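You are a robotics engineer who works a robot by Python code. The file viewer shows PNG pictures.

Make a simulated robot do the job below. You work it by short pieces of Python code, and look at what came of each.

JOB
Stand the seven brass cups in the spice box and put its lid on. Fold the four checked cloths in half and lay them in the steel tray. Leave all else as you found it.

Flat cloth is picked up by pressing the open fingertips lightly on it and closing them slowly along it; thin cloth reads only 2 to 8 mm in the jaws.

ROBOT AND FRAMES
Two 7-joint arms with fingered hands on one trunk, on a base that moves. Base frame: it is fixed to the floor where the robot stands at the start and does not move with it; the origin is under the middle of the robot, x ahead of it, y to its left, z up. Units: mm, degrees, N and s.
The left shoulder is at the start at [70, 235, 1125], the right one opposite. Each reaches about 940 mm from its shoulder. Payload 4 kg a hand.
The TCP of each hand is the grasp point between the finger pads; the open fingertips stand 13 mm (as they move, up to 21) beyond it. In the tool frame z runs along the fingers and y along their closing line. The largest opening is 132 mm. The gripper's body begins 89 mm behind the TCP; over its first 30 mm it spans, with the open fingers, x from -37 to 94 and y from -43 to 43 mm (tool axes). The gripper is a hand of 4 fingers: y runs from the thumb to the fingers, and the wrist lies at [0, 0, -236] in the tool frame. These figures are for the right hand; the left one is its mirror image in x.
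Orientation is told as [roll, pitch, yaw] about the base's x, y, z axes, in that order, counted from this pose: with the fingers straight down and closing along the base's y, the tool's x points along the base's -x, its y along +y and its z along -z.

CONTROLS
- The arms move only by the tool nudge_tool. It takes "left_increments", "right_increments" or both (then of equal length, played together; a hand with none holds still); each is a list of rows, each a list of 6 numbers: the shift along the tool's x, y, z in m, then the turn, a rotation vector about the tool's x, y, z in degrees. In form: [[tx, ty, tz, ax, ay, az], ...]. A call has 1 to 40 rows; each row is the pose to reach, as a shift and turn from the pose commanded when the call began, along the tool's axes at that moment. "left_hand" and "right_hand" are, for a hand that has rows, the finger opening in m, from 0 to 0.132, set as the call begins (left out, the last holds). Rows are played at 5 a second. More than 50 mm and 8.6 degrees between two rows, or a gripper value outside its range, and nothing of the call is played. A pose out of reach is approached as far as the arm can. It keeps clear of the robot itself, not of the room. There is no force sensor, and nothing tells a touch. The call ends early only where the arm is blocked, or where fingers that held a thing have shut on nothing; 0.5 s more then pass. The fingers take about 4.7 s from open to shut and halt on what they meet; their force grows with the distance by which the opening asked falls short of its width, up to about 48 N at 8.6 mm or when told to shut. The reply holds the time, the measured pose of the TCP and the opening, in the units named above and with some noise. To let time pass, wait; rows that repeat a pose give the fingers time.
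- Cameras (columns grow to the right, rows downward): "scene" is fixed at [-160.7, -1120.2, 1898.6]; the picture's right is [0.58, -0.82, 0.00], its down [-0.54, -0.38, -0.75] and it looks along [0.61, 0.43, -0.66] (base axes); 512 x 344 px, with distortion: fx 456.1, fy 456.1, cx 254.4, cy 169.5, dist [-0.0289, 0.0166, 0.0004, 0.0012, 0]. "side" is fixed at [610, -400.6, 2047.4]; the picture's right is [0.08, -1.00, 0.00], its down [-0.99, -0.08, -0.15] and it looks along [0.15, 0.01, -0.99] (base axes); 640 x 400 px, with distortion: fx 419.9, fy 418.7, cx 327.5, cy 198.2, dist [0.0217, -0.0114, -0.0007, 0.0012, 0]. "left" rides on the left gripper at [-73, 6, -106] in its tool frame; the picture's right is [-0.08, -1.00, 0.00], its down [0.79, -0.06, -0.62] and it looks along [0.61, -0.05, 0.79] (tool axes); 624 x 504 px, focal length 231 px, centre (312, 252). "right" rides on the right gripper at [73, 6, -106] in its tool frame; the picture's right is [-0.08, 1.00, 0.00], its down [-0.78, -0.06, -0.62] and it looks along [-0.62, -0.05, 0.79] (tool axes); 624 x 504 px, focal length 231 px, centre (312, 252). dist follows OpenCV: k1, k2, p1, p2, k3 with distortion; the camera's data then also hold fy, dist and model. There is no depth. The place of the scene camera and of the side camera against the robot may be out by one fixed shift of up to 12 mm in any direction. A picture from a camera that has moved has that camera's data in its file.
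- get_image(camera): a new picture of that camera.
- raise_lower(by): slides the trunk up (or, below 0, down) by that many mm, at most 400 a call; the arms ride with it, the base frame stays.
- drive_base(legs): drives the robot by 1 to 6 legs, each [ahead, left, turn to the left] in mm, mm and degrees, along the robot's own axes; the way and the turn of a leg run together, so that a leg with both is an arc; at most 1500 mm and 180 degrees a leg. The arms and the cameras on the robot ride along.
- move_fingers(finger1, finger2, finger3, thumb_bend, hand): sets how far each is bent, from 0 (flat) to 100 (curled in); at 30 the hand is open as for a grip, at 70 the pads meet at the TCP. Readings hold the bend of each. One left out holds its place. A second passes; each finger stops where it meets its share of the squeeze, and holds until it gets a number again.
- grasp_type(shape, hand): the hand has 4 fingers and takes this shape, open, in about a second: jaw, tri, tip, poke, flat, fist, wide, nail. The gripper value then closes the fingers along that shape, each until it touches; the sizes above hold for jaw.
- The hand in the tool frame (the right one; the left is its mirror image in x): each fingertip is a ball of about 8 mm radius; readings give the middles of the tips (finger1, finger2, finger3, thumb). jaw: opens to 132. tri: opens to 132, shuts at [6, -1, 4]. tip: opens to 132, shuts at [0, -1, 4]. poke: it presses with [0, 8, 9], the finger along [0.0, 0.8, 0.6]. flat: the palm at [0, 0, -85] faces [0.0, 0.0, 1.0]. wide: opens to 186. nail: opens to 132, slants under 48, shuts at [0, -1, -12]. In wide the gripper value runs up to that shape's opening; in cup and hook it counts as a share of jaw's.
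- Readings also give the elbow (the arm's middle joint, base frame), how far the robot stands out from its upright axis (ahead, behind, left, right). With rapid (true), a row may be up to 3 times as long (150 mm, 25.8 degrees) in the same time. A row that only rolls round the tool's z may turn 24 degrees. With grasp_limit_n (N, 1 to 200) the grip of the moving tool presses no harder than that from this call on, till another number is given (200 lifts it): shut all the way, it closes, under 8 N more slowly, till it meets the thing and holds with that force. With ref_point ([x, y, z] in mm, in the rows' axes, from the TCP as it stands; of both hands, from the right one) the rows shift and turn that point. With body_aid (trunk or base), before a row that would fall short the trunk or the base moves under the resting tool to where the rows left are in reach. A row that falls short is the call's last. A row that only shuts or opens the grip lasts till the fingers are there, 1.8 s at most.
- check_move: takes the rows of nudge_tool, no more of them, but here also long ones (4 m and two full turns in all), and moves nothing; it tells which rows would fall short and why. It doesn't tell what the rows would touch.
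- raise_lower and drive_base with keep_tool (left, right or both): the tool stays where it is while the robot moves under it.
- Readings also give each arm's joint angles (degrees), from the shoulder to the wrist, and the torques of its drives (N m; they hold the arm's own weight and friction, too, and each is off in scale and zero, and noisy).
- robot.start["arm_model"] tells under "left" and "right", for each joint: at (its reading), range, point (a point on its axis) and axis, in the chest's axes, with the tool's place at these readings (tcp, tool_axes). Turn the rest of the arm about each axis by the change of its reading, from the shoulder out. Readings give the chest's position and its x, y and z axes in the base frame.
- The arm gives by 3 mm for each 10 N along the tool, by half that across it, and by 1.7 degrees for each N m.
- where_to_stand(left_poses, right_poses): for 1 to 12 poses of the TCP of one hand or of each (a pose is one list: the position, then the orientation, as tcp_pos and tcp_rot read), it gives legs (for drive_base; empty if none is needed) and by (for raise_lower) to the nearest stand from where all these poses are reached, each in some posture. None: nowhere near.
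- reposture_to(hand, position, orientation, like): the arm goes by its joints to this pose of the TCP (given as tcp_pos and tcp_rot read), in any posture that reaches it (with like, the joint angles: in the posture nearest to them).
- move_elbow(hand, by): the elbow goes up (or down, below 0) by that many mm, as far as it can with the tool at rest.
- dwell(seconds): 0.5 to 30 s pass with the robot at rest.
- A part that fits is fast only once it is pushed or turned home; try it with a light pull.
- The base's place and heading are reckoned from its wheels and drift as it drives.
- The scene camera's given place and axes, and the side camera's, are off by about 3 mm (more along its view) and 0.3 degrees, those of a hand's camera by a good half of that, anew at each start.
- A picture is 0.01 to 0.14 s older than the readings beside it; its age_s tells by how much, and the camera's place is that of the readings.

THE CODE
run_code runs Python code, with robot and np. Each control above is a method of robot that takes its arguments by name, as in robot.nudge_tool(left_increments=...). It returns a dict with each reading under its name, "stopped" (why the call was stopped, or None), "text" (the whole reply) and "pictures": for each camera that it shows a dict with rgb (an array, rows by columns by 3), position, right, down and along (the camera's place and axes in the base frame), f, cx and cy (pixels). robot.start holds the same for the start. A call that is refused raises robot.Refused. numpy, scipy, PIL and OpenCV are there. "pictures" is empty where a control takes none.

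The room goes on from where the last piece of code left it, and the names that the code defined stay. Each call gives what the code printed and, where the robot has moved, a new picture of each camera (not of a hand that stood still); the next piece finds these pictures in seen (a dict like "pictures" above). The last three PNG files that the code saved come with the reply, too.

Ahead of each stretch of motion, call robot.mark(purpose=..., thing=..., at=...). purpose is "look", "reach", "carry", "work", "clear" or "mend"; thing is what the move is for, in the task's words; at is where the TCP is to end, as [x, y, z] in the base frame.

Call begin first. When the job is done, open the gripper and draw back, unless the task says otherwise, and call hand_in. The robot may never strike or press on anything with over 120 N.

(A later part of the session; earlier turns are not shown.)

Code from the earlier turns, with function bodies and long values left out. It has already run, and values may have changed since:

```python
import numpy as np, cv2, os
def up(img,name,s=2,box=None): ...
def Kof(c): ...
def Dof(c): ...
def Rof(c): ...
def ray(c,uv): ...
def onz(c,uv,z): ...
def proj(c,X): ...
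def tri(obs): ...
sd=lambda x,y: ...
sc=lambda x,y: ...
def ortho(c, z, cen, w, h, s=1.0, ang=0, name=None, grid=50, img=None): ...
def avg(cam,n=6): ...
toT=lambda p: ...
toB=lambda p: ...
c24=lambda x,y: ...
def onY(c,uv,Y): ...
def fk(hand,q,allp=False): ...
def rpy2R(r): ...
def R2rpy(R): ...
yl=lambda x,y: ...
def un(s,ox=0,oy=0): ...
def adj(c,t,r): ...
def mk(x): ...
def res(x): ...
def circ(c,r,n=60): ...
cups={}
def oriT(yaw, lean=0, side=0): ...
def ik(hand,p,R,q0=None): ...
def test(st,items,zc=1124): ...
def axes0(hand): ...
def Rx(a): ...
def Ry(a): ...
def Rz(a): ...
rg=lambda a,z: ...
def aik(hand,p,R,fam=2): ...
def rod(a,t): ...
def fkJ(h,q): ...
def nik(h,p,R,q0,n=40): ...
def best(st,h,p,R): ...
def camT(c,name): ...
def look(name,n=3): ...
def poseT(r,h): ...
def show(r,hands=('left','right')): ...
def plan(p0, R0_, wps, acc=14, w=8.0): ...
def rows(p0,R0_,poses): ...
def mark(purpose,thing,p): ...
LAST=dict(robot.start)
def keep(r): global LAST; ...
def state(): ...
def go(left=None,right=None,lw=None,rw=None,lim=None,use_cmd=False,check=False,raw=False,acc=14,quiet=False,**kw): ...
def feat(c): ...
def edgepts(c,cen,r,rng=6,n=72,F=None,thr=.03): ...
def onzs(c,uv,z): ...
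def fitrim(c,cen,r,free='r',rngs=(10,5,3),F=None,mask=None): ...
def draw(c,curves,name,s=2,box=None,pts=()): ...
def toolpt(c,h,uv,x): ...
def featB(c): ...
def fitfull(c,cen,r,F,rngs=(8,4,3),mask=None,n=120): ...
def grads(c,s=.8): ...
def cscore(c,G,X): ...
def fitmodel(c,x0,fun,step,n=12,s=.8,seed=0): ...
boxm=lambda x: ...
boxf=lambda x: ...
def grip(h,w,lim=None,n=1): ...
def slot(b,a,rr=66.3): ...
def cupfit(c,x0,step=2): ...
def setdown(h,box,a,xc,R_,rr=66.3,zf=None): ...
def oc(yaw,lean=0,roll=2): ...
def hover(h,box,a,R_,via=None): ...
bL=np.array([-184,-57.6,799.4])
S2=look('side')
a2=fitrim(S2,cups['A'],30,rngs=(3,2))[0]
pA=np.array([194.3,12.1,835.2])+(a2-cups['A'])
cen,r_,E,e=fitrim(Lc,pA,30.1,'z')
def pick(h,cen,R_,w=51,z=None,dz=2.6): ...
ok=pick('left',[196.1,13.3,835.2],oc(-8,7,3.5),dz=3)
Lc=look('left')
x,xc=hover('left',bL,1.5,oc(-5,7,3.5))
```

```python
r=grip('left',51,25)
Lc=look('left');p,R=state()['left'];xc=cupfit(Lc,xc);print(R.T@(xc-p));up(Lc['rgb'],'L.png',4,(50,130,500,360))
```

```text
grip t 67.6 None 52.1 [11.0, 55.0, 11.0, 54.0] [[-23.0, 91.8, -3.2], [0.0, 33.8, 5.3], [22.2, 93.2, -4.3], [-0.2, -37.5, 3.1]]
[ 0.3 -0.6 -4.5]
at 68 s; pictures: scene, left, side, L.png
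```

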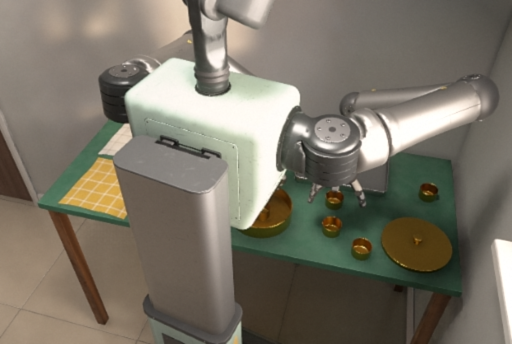

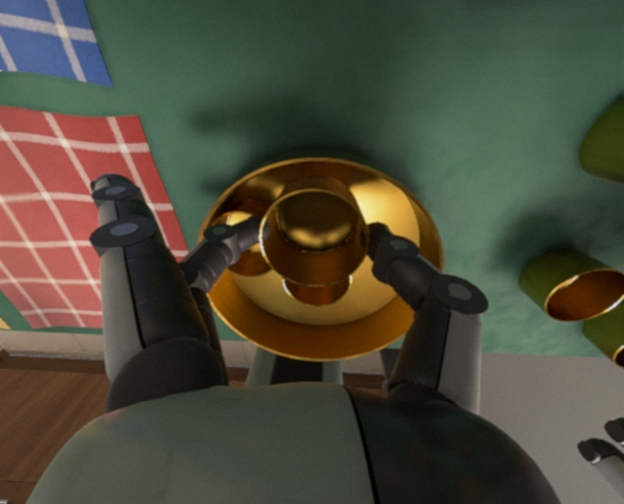

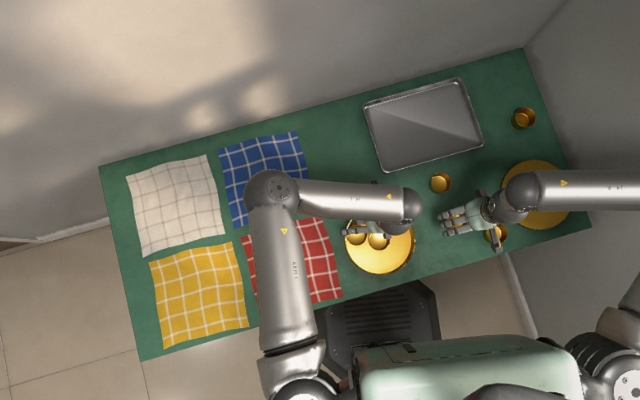

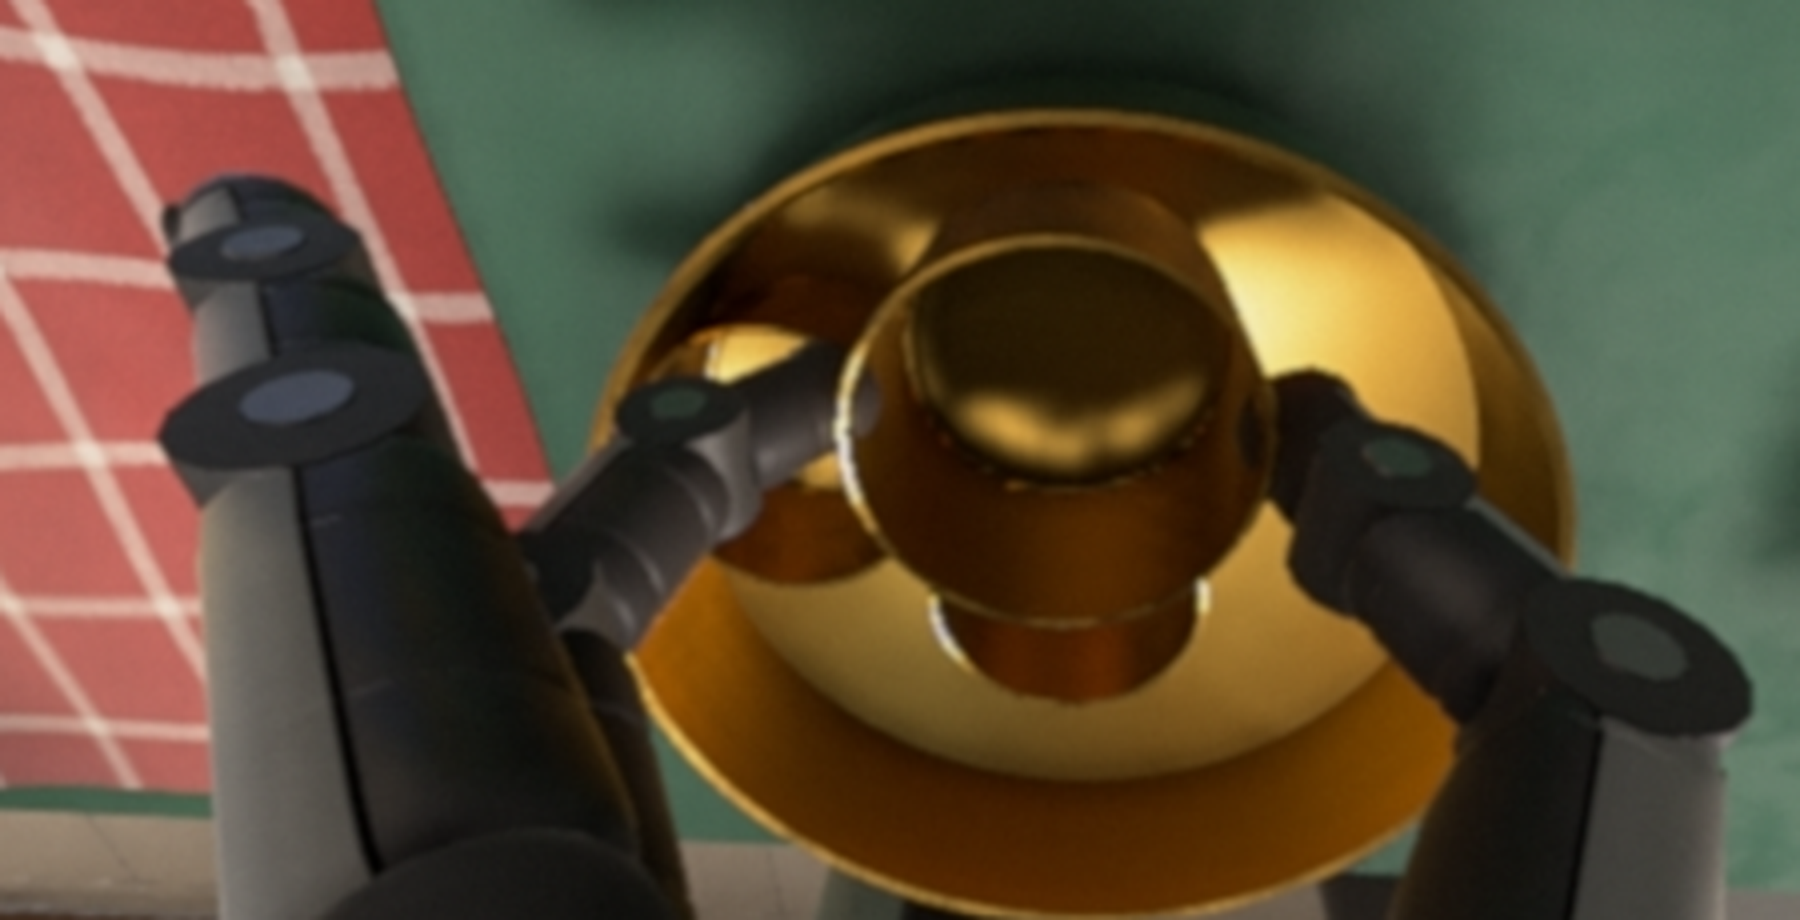

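```python
u4=un(4,50,130)
J={n:toolpt(Lc,'left',u4(*uv),x_) for n,uv,x_ in[('f2d',(680,403),-8.5),('f1d',(262,242),-32),('f1m',(296,397),-33),('thd',(1398,457),-8.5),('thm',(1640,648),-10)]}
print(J)
def chain(pts,rads,n=12):
    out=[]
    for i in range(len(pts)-1):
        for t in np.linspace(0,1,n): out.append([*(np.array(pts[i])*(1-t)+np.array(pts[i+1])*t),rads[i]*(1-t)+rads[i+1]*t])
    return np.array(out)
def hand(open_=0,idle=(93,-4.3)):
    d=np.array([idle[0]-38,idle[1]+85]);d=d/np.linalg.norm(d)
    H={'f2':chain([(0,33.8+open_,5.3),(0,J['f2d'][1]+open_*.8,J['f2d'][2]),(0,56+open_*.5,-43)],[8,9,10]),'th':chain([(0,-37.5-open_,3.1),(0,J['thd'][1]-open_*.8,J['thd'][2]),(0,J['thm'][1],J['thm'][2])],[8,9,10])}
    for n,x_ in(('i+',23),('i-',-23)): H[n]=chain([(x_,*idle),(x_,*(np.array(idle)-21*d)),(x_,*(np.array(idle)-53*d))],[8,9,10])
    return H
def clear(H,R_,a,others,off,rr=66.3,dzs=(0,6,12,20)):
    cup=np.array([*slot([0,0],a,rr),40.4]);p=cup-R_@off;o={}
    for n,Cc in H.items():
        w=c_=99
        for dz in dzs:
            X=p+Cc[:,:3]@R_.T+[0,0,dz];rad=np.hypot(X[:,0],X[:,1])
            w=min(w,(np.hypot(np.maximum(np.abs(rad-99.5)-1.5,0),np.maximum(X[:,2]-47,0))-Cc[:,3]).min())
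            for q in others:
                rad=np.hypot(*(X[:,:2]-q).T);c_=min(c_,(np.hypot(np.maximum(np.abs(rad-29.3)-.7,0),np.maximum(X[:,2]-40.4,0))-Cc[:,3]).min())
        o[n]=(round(float(w),1),round(float(c_),1))
    return o
for a in(1.5,-1):
  for dy in(0,6,10,14,18):
    print(a,dy,clear(hand(),oc(a-dy,7,3.5),a,[slot([0,0],61.4,66.5),(0,0)],np.array([.3,-.6,-4.3])),clear(hand(5),oc(a-dy,7,3.5),a,[slot([0,0],61.4,66.5),(0,0)],np.array([.3,-.6,-4.3]))['f2'])
```

```text
{'f2d': array([ -8.5,  46.1, -10.8]), 'f1d': array([-32. ,  77.5, -22.8]), 'f1m': array([-33. ,  57.5, -49.3]), 'thd': array([ -8.5, -43.2, -12.5]), 'thm': array([-10. , -57.2, -44.7])}
1.5 0 {'f2': (9.1, -1.6), 'th': (9.6, 38.9), 'i+': (-8.2, -0.6), 'i-': (15.8, 27.5)} (6.8, -3.1)
1.5 6 {'f2': (5.2, 2.3), 'th': (13.6, 35.6), 'i+': (-4.2, 3.5), 'i-': (19.5, 33.6)} (2.8, 1.3)
1.5 10 {'f2': (2.8, 5.0), 'th': (16.4, 33.1), 'i+': (-1.2, 6.6), 'i-': (21.9, 37.6)} (0.3, 4.4)
1.5 14 {'f2': (0.5, 7.8), 'th': (19.2, 30.5), 'i+': (1.7, 10.0), 'i-': (24.1, 41.5)} (-2.1, 7.5)
1.5 18 {'f2': (-1.7, 10.7), 'th': (22.2, 27.8), 'i+': (4.5, 13.4), 'i-': (26.1, 45.4)} (-4.3, 10.7)
-1 0 {'f2': (9.1, 1.1), 'th': (9.6, 38.9), 'i+': (-8.2, -1.1), 'i-': (15.8, 28.9)} (6.8, -0.4)
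-1 6 {'f2': (5.2, 4.9), 'th': (13.6, 35.6), 'i+': (-4.2, 3.6), 'i-': (19.5, 35.2)} (2.8, 4.0)
-1 10 {'f2': (2.8, 7.7), 'th': (16.4, 33.1), 'i+': (-1.2, 7.0), 'i-': (21.9, 39.4)} (0.3, 7.1)
-1 14 {'f2': (0.5, 10.6), 'th': (19.2, 30.5), 'i+': (1.7, 10.6), 'i-': (24.1, 43.5)} (-2.1, 10.3)
-1 18 {'f2': (-1.7, 13.5), 'th': (22.2, 27.8), 'i+': (4.5, 14.3), 'i-': (26.1, 47.4)} (-4.3, 13.5)
at 68 s; pictures: none, as the robot has not moved
```

```python
print(clear(hand(),oc(3-14.5,7,3.5),3,[slot([0,0],61.4,66.5),(0,0)],np.array([.3,-.6,-4.3]),65.8))
x,x2=setdown('left',x,3,xc,oc(3-14.5,7,3.5),rr=65.8)
```

```text
{'f2': (0.6, 6.1), 'th': (20.0, 29.8), 'i+': (1.9, 9.9), 'i-': (24.0, 40.5)}
rows 7
t 69.4 stopped None chest [351.8, -628.3, 1358.8]
left [-117.9  -53.4  836.2] [  4.   -7.  -11.5] w 52.5 q [  80.    8. -119.  102.  -66.  -23.  -87.] el [ -72.  167. 1282.]
target [-117.3  -53.7] 835.2095451161159 [15.08, -1.82, 6.57, 2.38, -0.29, -0.23, 0.07] [[-23.0, 77.1, 3.8], [0.0, 33.8, 5.3], [23.0, 90.8, -2.3], [-0.2, -37.5, 3.1]]
box [-184.3  -58.3  800.6] cup [-119.2  -53.8  840.2] in tool [ 0.7 -0.4 -4.2] r 65.2 a 3.9 dz 39.6
at 70 s; pictures: scene, left, side, L.png
```

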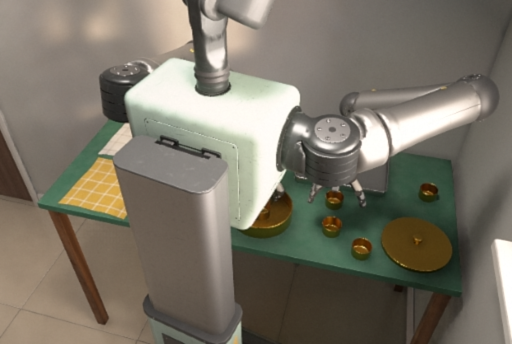

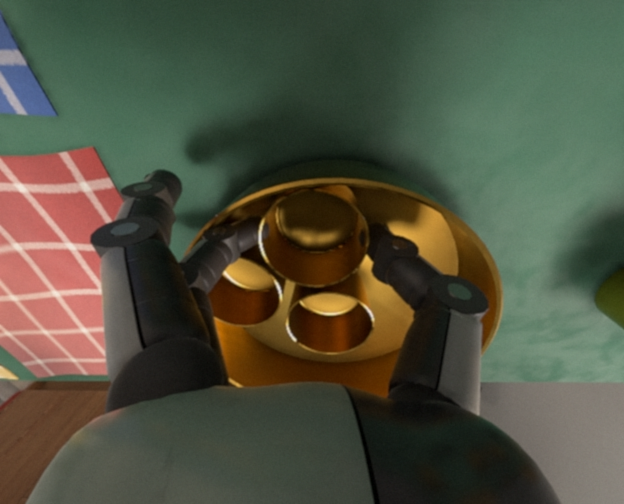

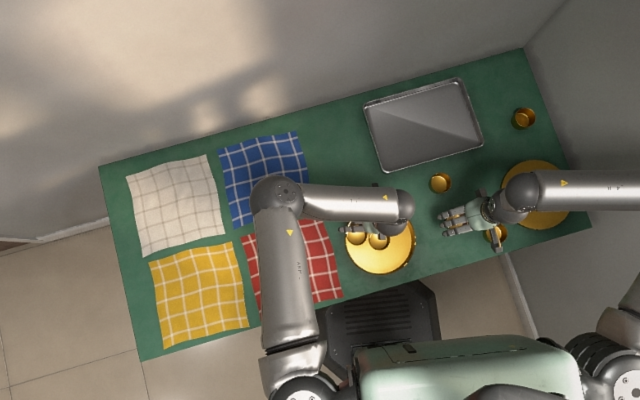

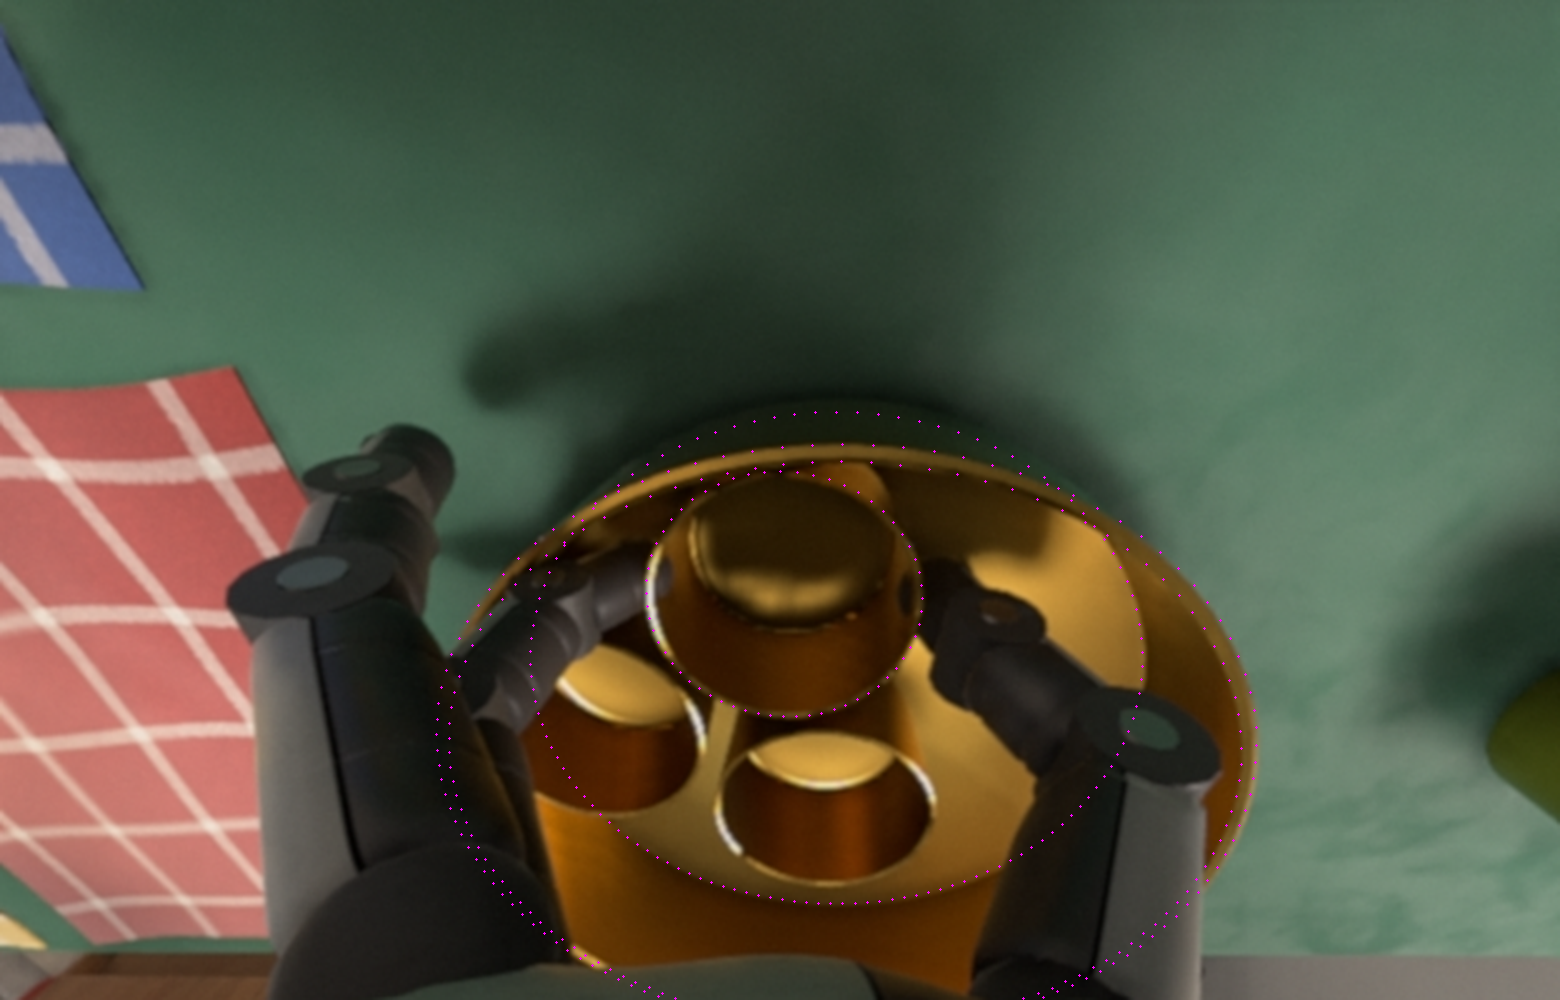

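```python
mark('clear','brass cup',[*state()['left'][0][:2],880])
r=keep(robot.move_fingers(finger1=0,finger3=0,thumb_bend=46,hand='left'));print(LAST['left_bend'],LAST['left_fingertips'])
def inbox(h,box,guess):
    c=look(h);p,R=state()[h];x,_=fitmodel(c,box,boxf,[2,2,2],n=3);x2=cupfit(c,guess,2.5);d=x2-x
    print('box',x,'cup',x2,'in tool',R.T@(x2-p),'r %.1f a %.1f dz %.1f'%(np.hypot(*d[:2]),np.degrees(np.arctan2(d[1],d[0])),d[2]))
    draw(c,boxf(x)+[circ(x2,30)],'L.png',3.5,(50,120,560,420));return x,x2
x,x2=inbox('left',x,x2+[0,-2,0])
```

```text
[1.0, 55.0, 3.0, 46.0] [[-23.4, 103.1, -12.8], [0.0, 33.8, 5.3], [23.3, 100.0, -9.9], [-0.4, -50.8, 2.9]]
box [-184.   -58.3  801.1] cup [-119.1  -56.7  840.1] in tool [ 0.  -3.1 -4.9] r 64.9 a 1.5 dz 39.1
at 71 s; pictures: scene, left, side, L.png
```

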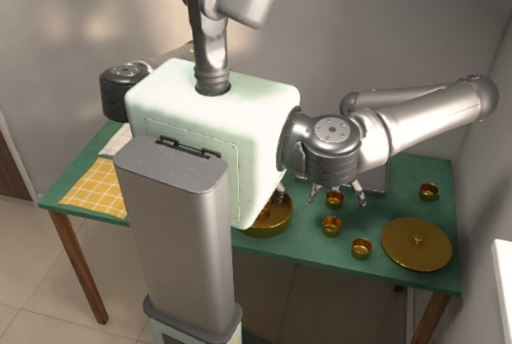

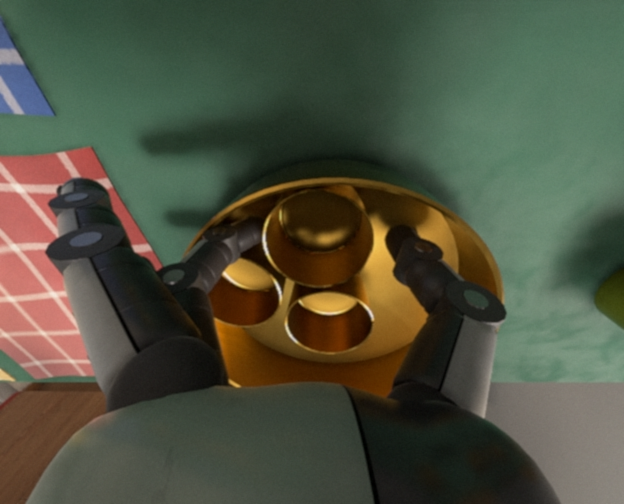

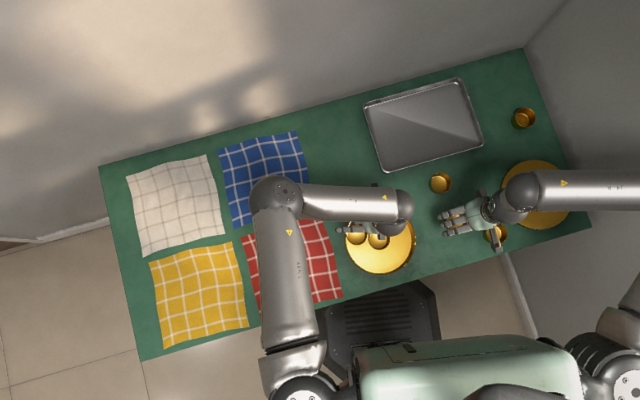

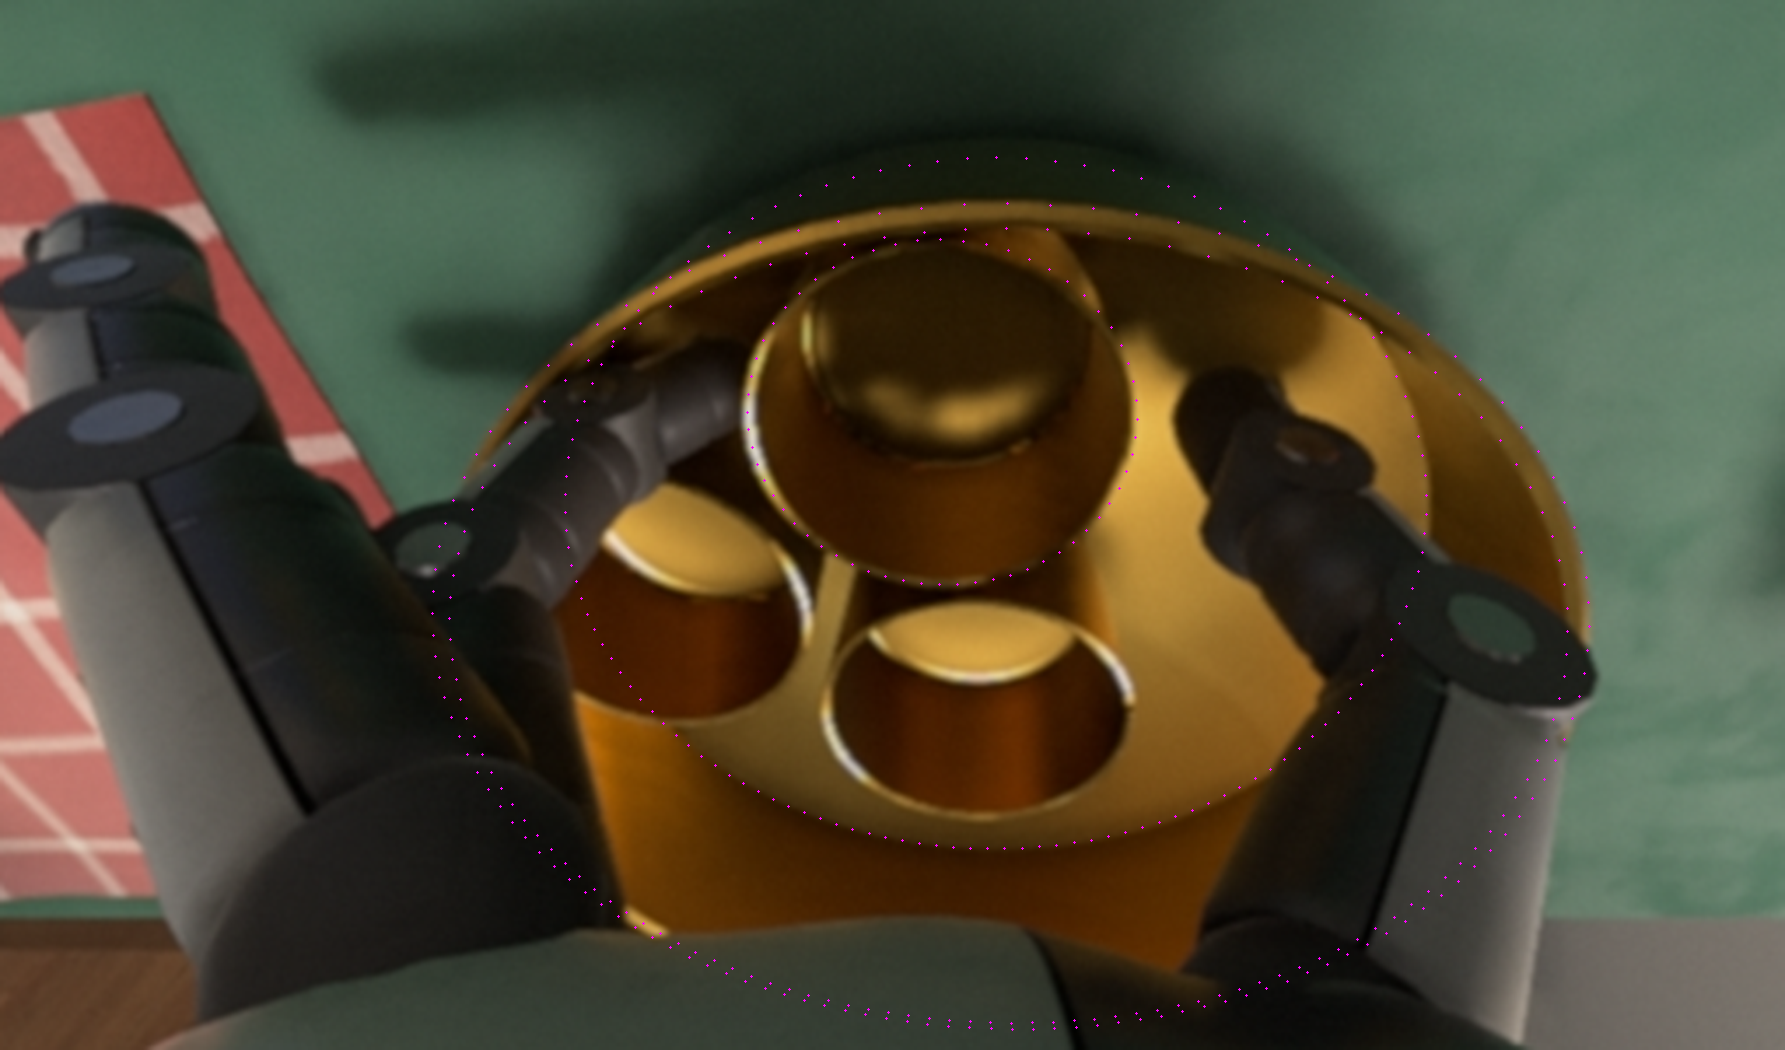

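```python
placed=[61.4,1.5]
def handR(open_=(0,0),idle=(102,-12)):
    H=hand(0,idle);H['f2']=hand(open_[0],idle)['f2'];H['th']=hand(open_[1],idle)['th'];return H
for roll in(2,5,8):
  dz=6-5.3+34*np.sin(np.radians(roll));off=Rx(np.radians(-roll)).T@np.array([0,-1,-dz])
  for dy in(2,6,10):
    a=120;R_=oc(a-180+dy,0,roll);oth=[slot([0,0],a-58.5,66),(0,0),slot([0,0],a+67,66)]
    c1=clear(handR(),R_,a,oth,off,66);c2=clear(handR((5,5),(93,-4.3)),R_,a,oth,off,66)
    print(roll,round(dz,1),dy,'flat',c1['f2'],c1['th'],min(c1['i+'],c1['i-']),' open/sag',c2['f2'],c2['th'],min(c2['i+'],c2['i-']))
```

```text
2 1.9 2 flat (7.3, -1.7) (11.6, 5.6) (5.8, 14.7)  open/sag (5.0, -3.2) (9.6, 3.7) (-5.1, 3.4)
2 1.9 6 flat (4.8, 0.9) (14.1, 3.4) (8.7, 17.1)  open/sag (2.4, -0.2) (12.3, 1.0) (-1.9, 6.2)
2 1.9 10 flat (2.5, 3.5) (16.8, 1.3) (11.6, 19.8)  open/sag (0.0, 2.8) (15.1, -1.5) (1.3, 9.3)
5 3.7 2 flat (7.9, -1.5) (9.9, 4.4) (7.5, 16.5)  open/sag (5.7, -3.0) (8.1, 2.7) (-3.7, 4.9)
5 3.7 6 flat (5.4, 1.0) (12.5, 2.0) (10.3, 18.8)  open/sag (3.2, -0.1) (10.9, -0.2) (-0.6, 7.6)
5 3.7 10 flat (3.1, 3.7) (15.3, -0.2) (13.1, 21.3)  open/sag (0.8, 2.9) (13.8, -2.8) (2.4, 10.5)
8 5.4 2 flat (8.5, -1.3) (7.9, 3.1) (9.4, 18.4)  open/sag (6.4, -2.8) (6.4, 1.7) (-2.0, 6.7)
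8 5.4 6 flat (6.1, 1.2) (10.6, 0.5) (12.0, 20.5)  open/sag (4.0, 0.1) (9.2, -1.3) (0.8, 9.0)
8 5.4 10 flat (3.9, 3.8) (13.4, -1.9) (14.6, 22.9)  open/sag (1.6, 3.0) (12.2, -4.1) (3.7, 11.8)
at 71 s; pictures: none, as the robot has not moved
```

```python
pE=np.array([-198.1,-281.8,836])
mark('reach','brass cup',[*pE[:2],833])
r=keep(robot.grasp_type(shape='tip',hand='right'))
p,R=state()['left']
r=go(left=[([*p[:2],852],None,12,5),([*p[:2],890],None,25,22),([70,290,915],oriT(80),42)],right=[([*pE[:2],872],oc(-25,0,3),12)],rw=76,lim=7)
print(LAST['right_bend'],LAST['right_fingertips'])
Rc=look('right');cen,r_,E,e=fitrim(Rc,pE,30.1,'z');print(cen,r_,e);draw(Rc,[circ(cen,r_)],'R.png',2,None,[E])
```

```text
rows 17
t 76.3 stopped None chest [351.9, -626.3, 1360.1]
left [ 71.4 289.8 914.4] [ 0.1 -0.1 79.6] w 140.6 q [  88.   56. -111.   86.  -67.    0.  -60.] el [-149.  433. 1341.]
right [-197.3 -282.2  871.6] [  3.   -0.1 -24.9] w 76.6 q [  87.   45. -125.  123.  -56.  -21.   86.] el [-278. -532. 1329.]
[1.0, 47.0, 1.0, 47.0] [[23.1, 103.9, -12.0], [0.1, 46.0, 5.8], [-22.9, 103.3, -12.6], [-0.1, -47.8, 4.0]]
[-198.9 -281.3  836.8] 30.1 0.2371836966525258
at 76 s; pictures: scene, right, left, side, R.png
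```

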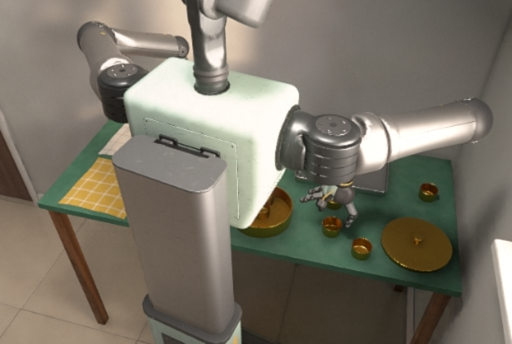

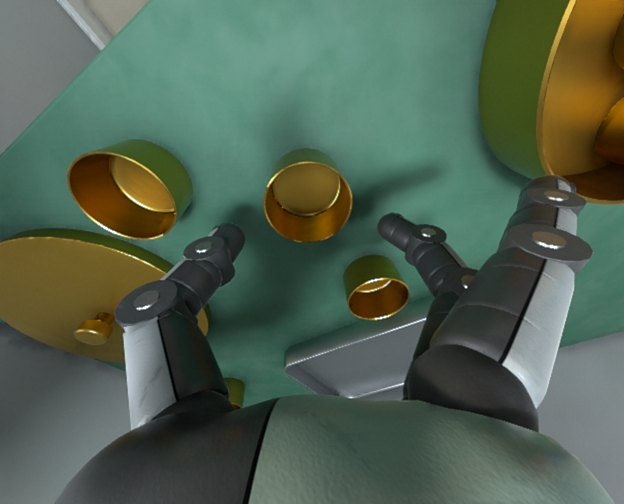

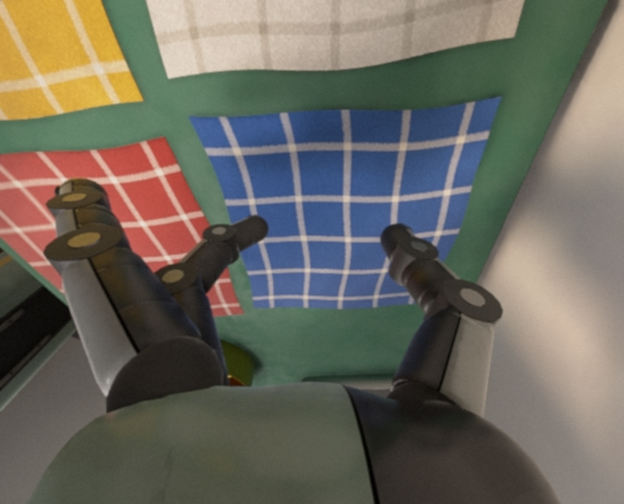

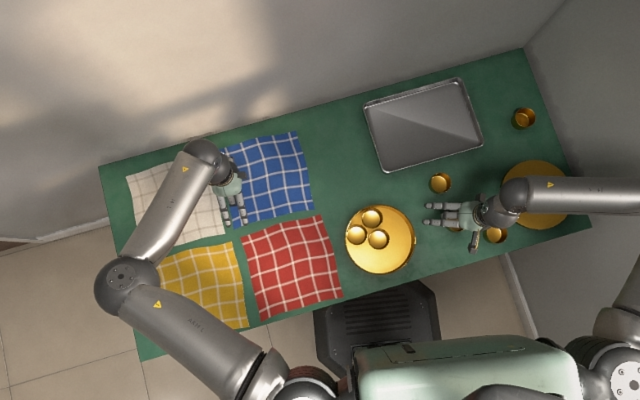

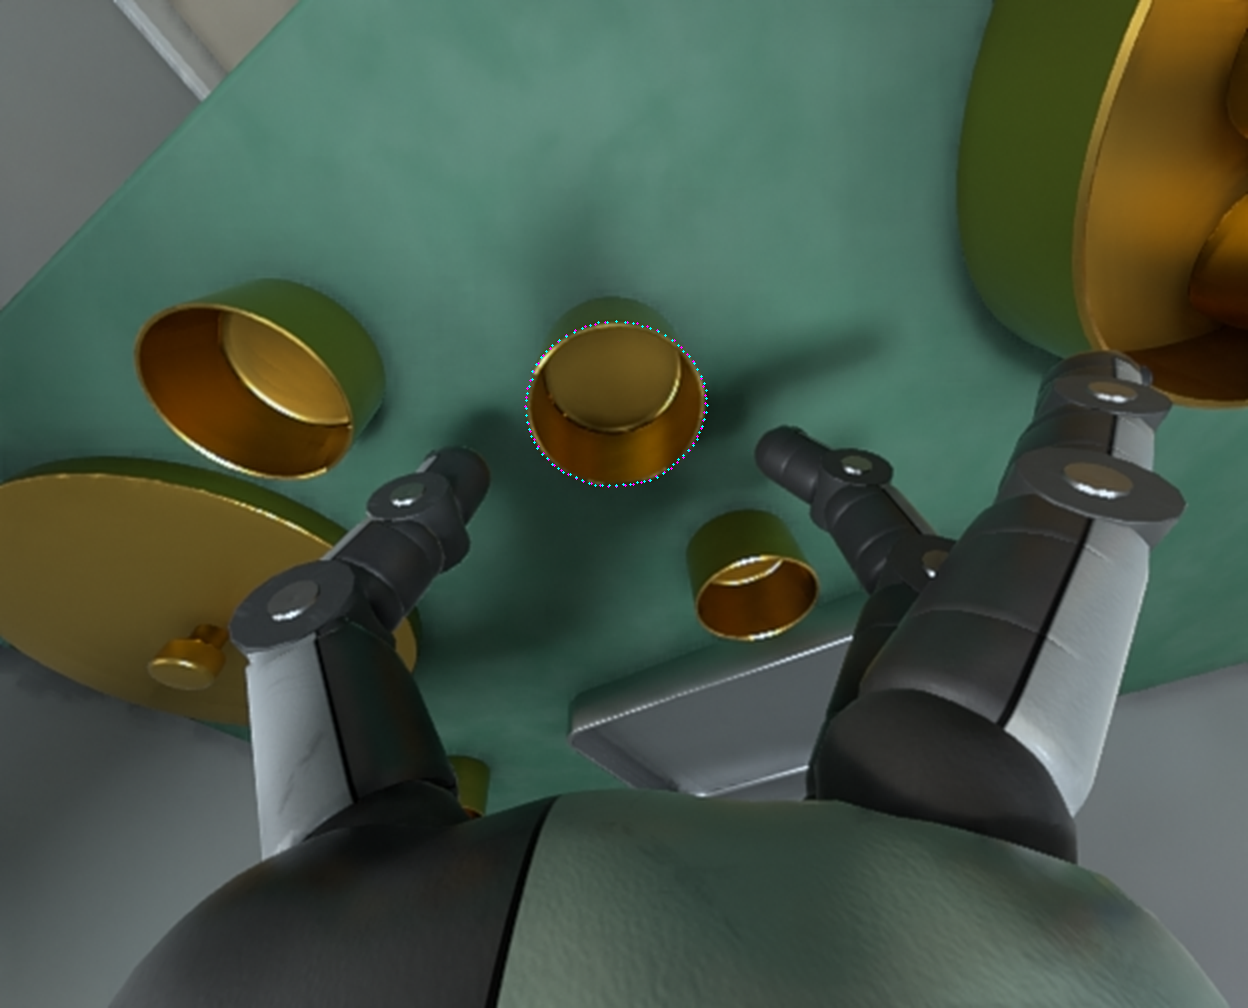

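```python
def pick(h,cen,R_,dz=2.6):
    t=np.array([cen[0],cen[1],cen[2]-dz])-R_@[0,0,4]*[1,1,0]+R_@[0,1.0,0]*[1,1,0]
    r=go(**{h:[(t,R_,16)],h[0]+'w':70},lim=8)
    c=look(h);cen2,r_,E,e=fitrim(c,cen,30.1,'z');p,R=state()[h];o=R.T@(cen2-p);print(cen2,'in tool',o,LAST[h+'_fingertips'])
    if abs(o[0])>3 or abs(o[1]+1)>4 or not -5<o[2]<-1.0: print('off');return False
    keep(robot.move_fingers(finger1=0,finger2=60,finger3=0,thumb_bend=60,hand=h));print(LAST['time_s'],LAST[h+'_bend'],LAST[h+'_fingertips'])
    return True
ok=pick('right',[-198.7,-281.3,836.4],oc(-25,0,3))
Rc=look('right');up(Rc['rgb'],'R.png',4,(130,130,600,360))
```

```text
rows 4
t 77.5 stopped None chest [352.0, -626.1, 1360.1]
right [-198.7 -281.   834. ] [  2.8   0.  -24.9] w 69.6 q [  82.   44. -125.  118.  -52.  -23.   82.] el [-274. -524. 1304.]
[-198.4 -280.7  836.3] in tool [-0.1  0.6 -2.3] [[22.9, 99.9, -10.0], [0.1, 42.6, 5.0], [-22.9, 100.3, -9.9], [-0.1, -44.9, 2.8]]
78.7 [6.0, 52.0, 6.0, 57.0] [[22.8, 96.9, -7.3], [0.0, 37.7, 5.8], [-24.0, 96.6, -6.5], [0.9, -33.0, 3.8]]
at 79 s; pictures: scene, right, side, R.png
```

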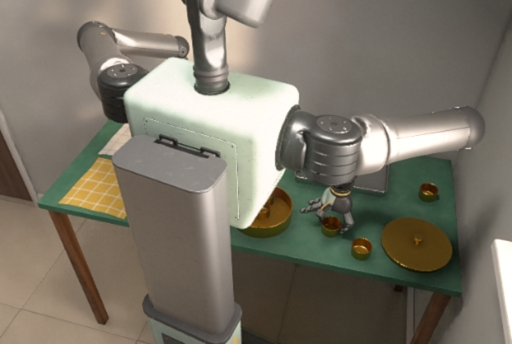

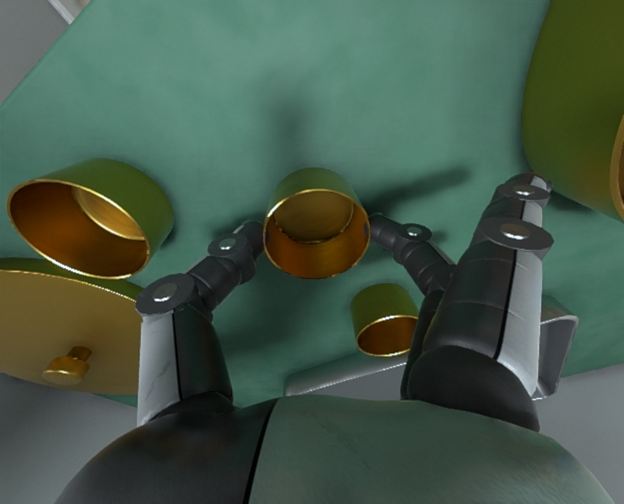

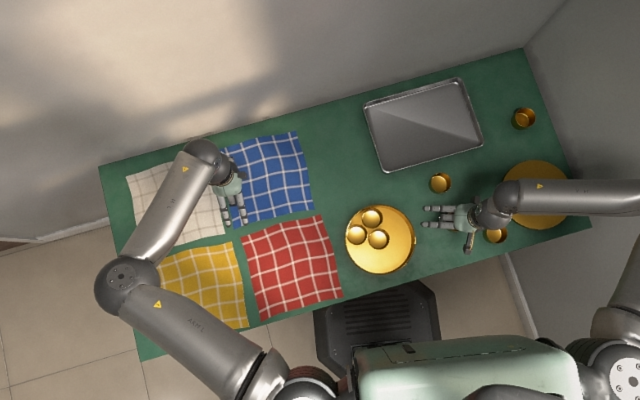

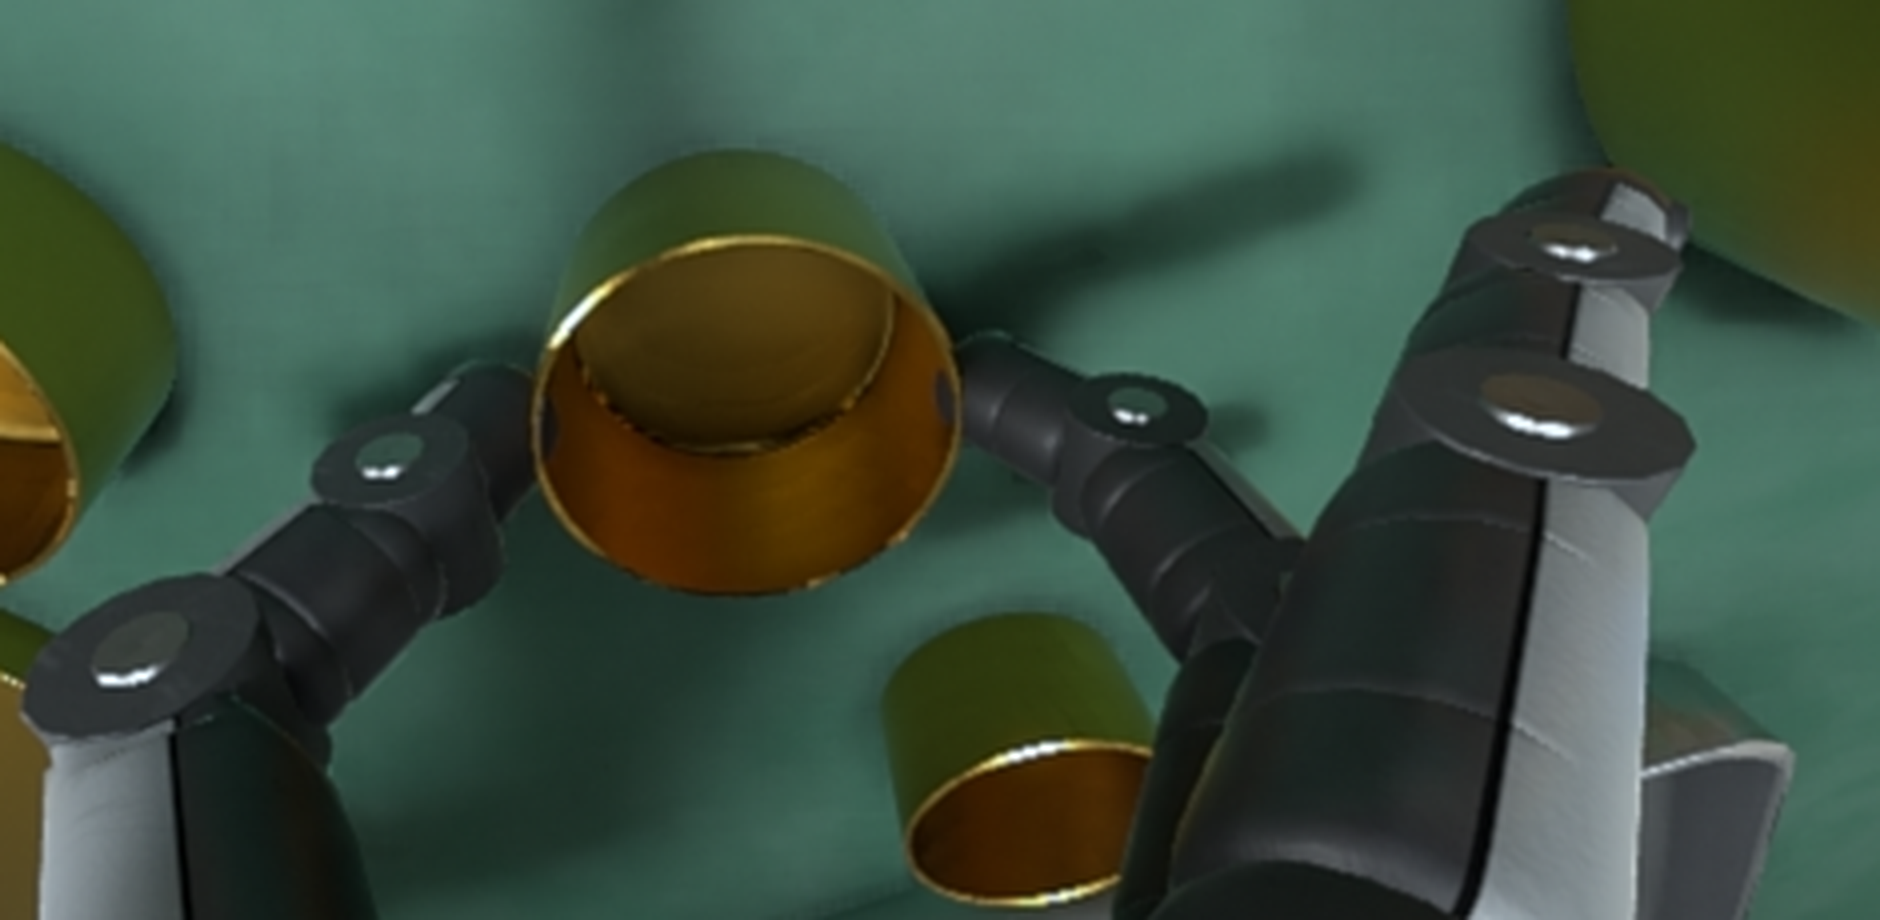

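```python
bR=np.array([-186,-54,800.5])
def hover(h,box,a,R_,via=None):
    p,R=state()[h];t=slot(box,a,65);mark('carry','brass cup',[*t,837])
    r=go(**{h:[([*p[:2],897],None,25,30)]+(via or [])+[([*t,895],R_,40,8),([*t,887],None,20)]});print(LAST[h+'_bend'],LAST[h+'_fingertips'])
    return view(h,box)
def view(h,box):
    c=look(h);p,R=state()[h];x,sc_=fitmodel(c,box,boxf,[4,4,3],n=4);print('box',x,sc_)
    xc=cupfit(c,p+R@[0,1,-2.5],2.5);print('cup',xc,R.T@(xc-p));cv=boxf(x)+[circ(xc,30)]
    for b in placed: cv.append(circ([*slot(x,b,66),x[2]+40],30))
    draw(c,cv,'L.png',3,(40,100,600,420));return x,xc
x,xc=hover('right',bR,120,oc(120-180+10,0,3))
```

```text
rows 13
t 81.9 stopped None chest [351.7, -624.5, 1360.4]
right [-217.6    3.2  887.4] [  3.2   0.2 -50.1] w 114.5 q [  82.   -5. -114.  110.  -68.  -18.  154.] el [-151. -261. 1300.]
[8.0, 51.0, 8.0, 57.0] [[23.1, 95.7, -6.2], [-0.1, 39.9, 5.4], [-23.1, 94.9, -5.6], [0.4, -32.0, 3.6]]
box [-184.3  -52.5  799.8] 2.1699738467762946
cup [-213.8    6.6  889.5] [ 0.2  5.2 -1.8]
at 82 s; pictures: scene, right, side, L.png
```

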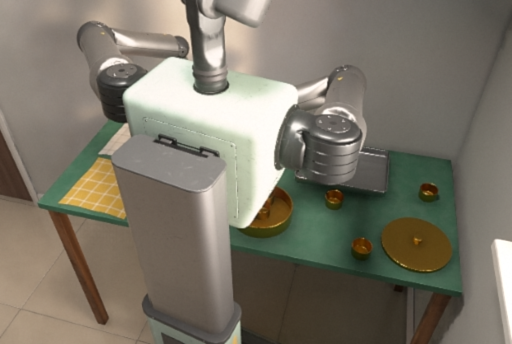

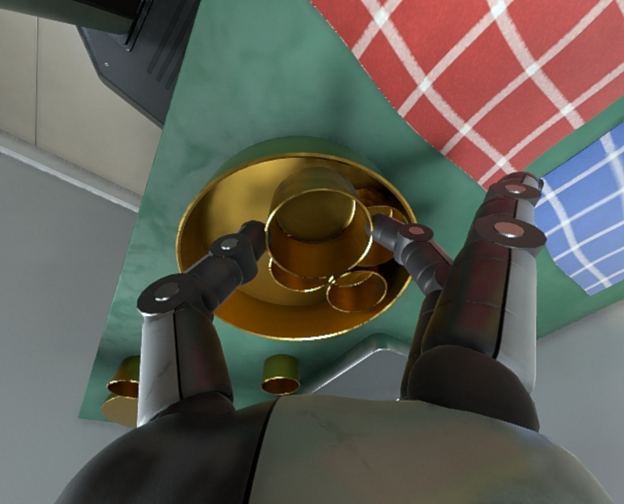

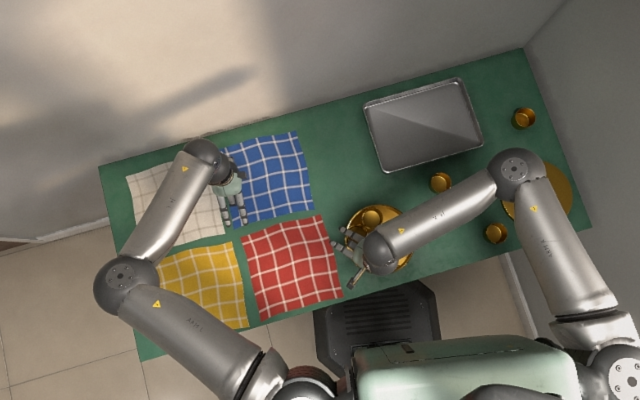

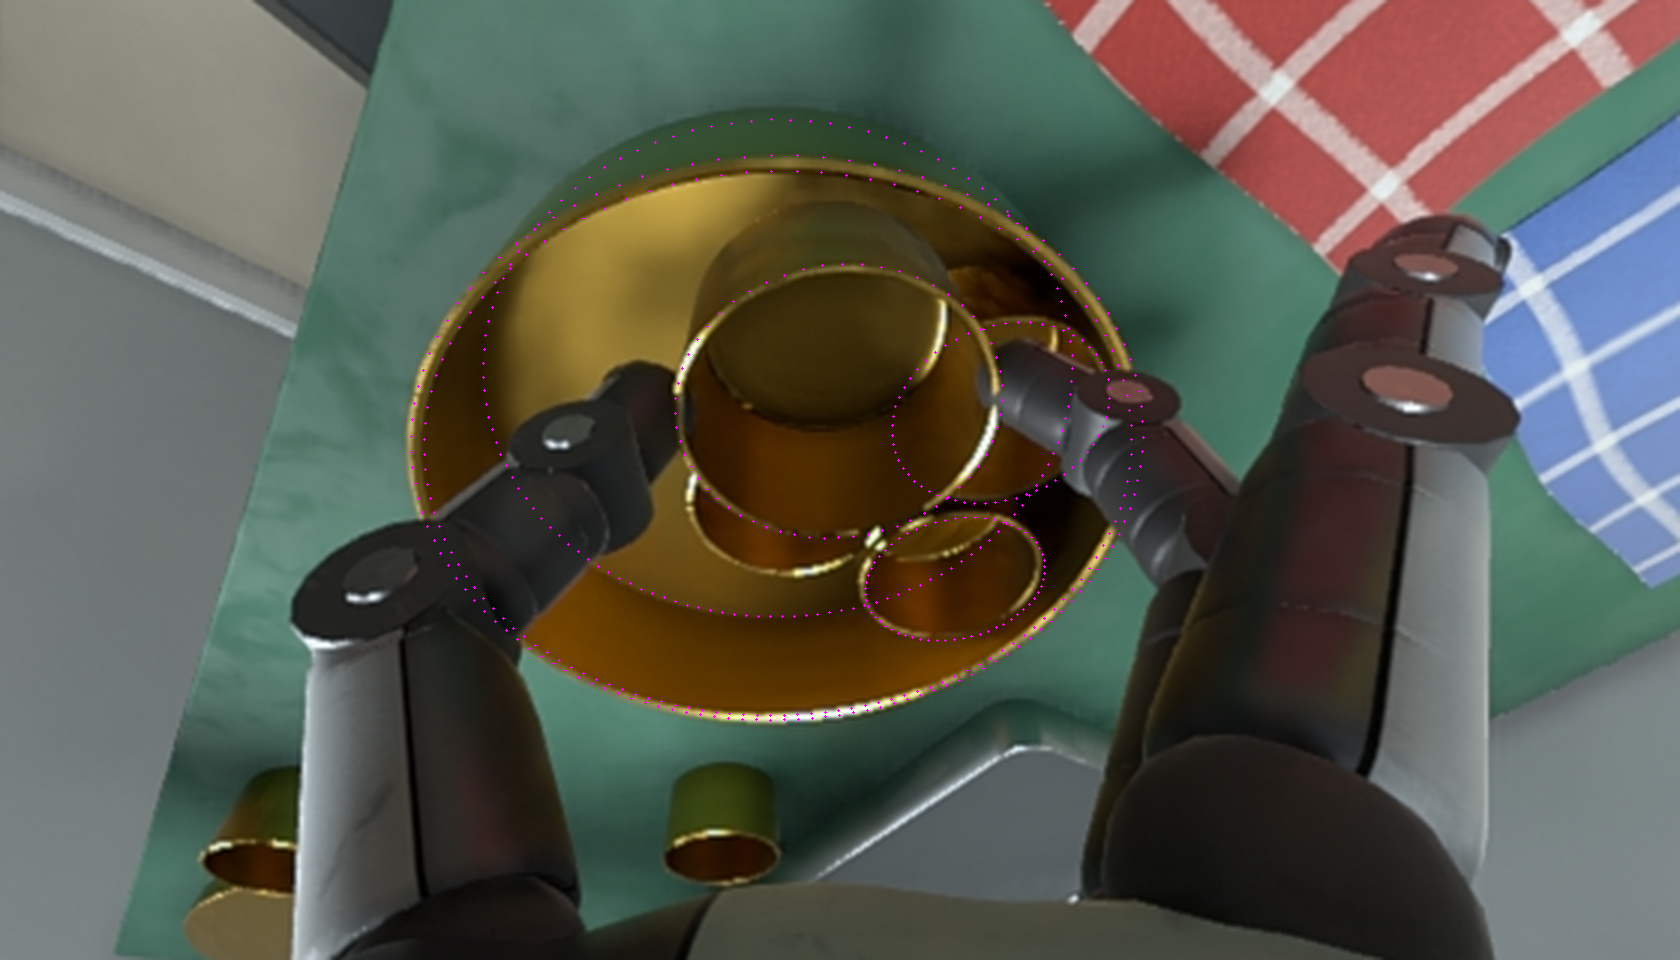

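```python
def handnow(h,op=(0,0)):
    T=np.array(LAST[h+'_fingertips']);H=hand();i=min(T[0],T[2],key=lambda t:t[1])
    H=handR((T[1][1]-33.8+op[0],-37.5-T[3][1]+op[1]),(i[1],i[2]));return H
def choose(h,a,xc,roll=3,lean=0,rr=66,dys=range(2,19,2),extra=()):
    p,R=state()[h];off=R.T@(xc-p);oth=[slot([0,0],b,66) for b in placed]+[(0,0)];res=[]
    for dy in dys:
        c1=clear(handnow(h),oc(a-180+dy,lean,roll),a,oth,off,rr);m=min(min(v) for v in c1.values());res.append((m,dy));print(dy,c1)
    return max(res)
m,dy=choose('right',120,xc);print(m,dy)
```

```text
2 {'f2': (8.5, -1.3), 'th': (10.1, 36.3), 'i+': (15.5, 28.2), 'i-': (-6.1, 2.3)}
4 {'f2': (7.3, -0.0), 'th': (11.4, 35.2), 'i+': (16.8, 30.3), 'i-': (-5.1, 3.3)}
6 {'f2': (6.1, 1.2), 'th': (12.7, 34.0), 'i+': (18.0, 32.4), 'i-': (-3.5, 4.6)}
8 {'f2': (4.9, 2.5), 'th': (14.1, 32.8), 'i+': (19.2, 34.4), 'i-': (-1.9, 6.1)}
10 {'f2': (3.8, 3.8), 'th': (15.5, 31.6), 'i+': (20.4, 36.4), 'i-': (-0.5, 7.6)}
12 {'f2': (2.7, 5.1), 'th': (16.9, 30.4), 'i+': (21.5, 38.4), 'i-': (1.1, 9.3)}
14 {'f2': (1.7, 6.5), 'th': (18.3, 29.2), 'i+': (22.6, 40.4), 'i-': (2.5, 10.9)}
16 {'f2': (0.7, 7.8), 'th': (19.8, 28.0), 'i+': (23.6, 42.4), 'i-': (3.9, 12.6)}
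18 {'f2': (-0.3, 9.2), 'th': (21.3, 26.7), 'i+': (24.6, 44.4), 'i-': (5.3, 14.4)}
1.7 14
at 82 s; pictures: none, as the robot has not moved
```

```python
x,x2=setdown('right',x,119.5,xc,oc(119.5-180+13.5,0,3),rr=66)
```

```text
rows 6
t 83.5 stopped None chest [351.7, -624.6, 1360.4]
right [-220.8    1.2  838.6] [  3.    0.  -47.3] w 114.5 q [  77.   -6. -119.  104.  -64.  -22.  146.] el [-159. -258. 1268.]
target [-220.4    1.4] 837.5032678670074 [12.73, -1.75, 5.85, 2.16, 0.17, -0.03, -0.03] [[23.1, 95.7, -6.2], [-0.1, 39.9, 5.4], [-23.1, 94.9, -5.6], [0.4, -32.0, 3.6]]
box [-183.9  -52.2  801.4] cup [-217.6    4.9  841.1] in tool [ 0.6  5.  -2.3] r 66.3 a 120.6 dz 39.7
at 83 s; pictures: scene, right, side, L.png
```

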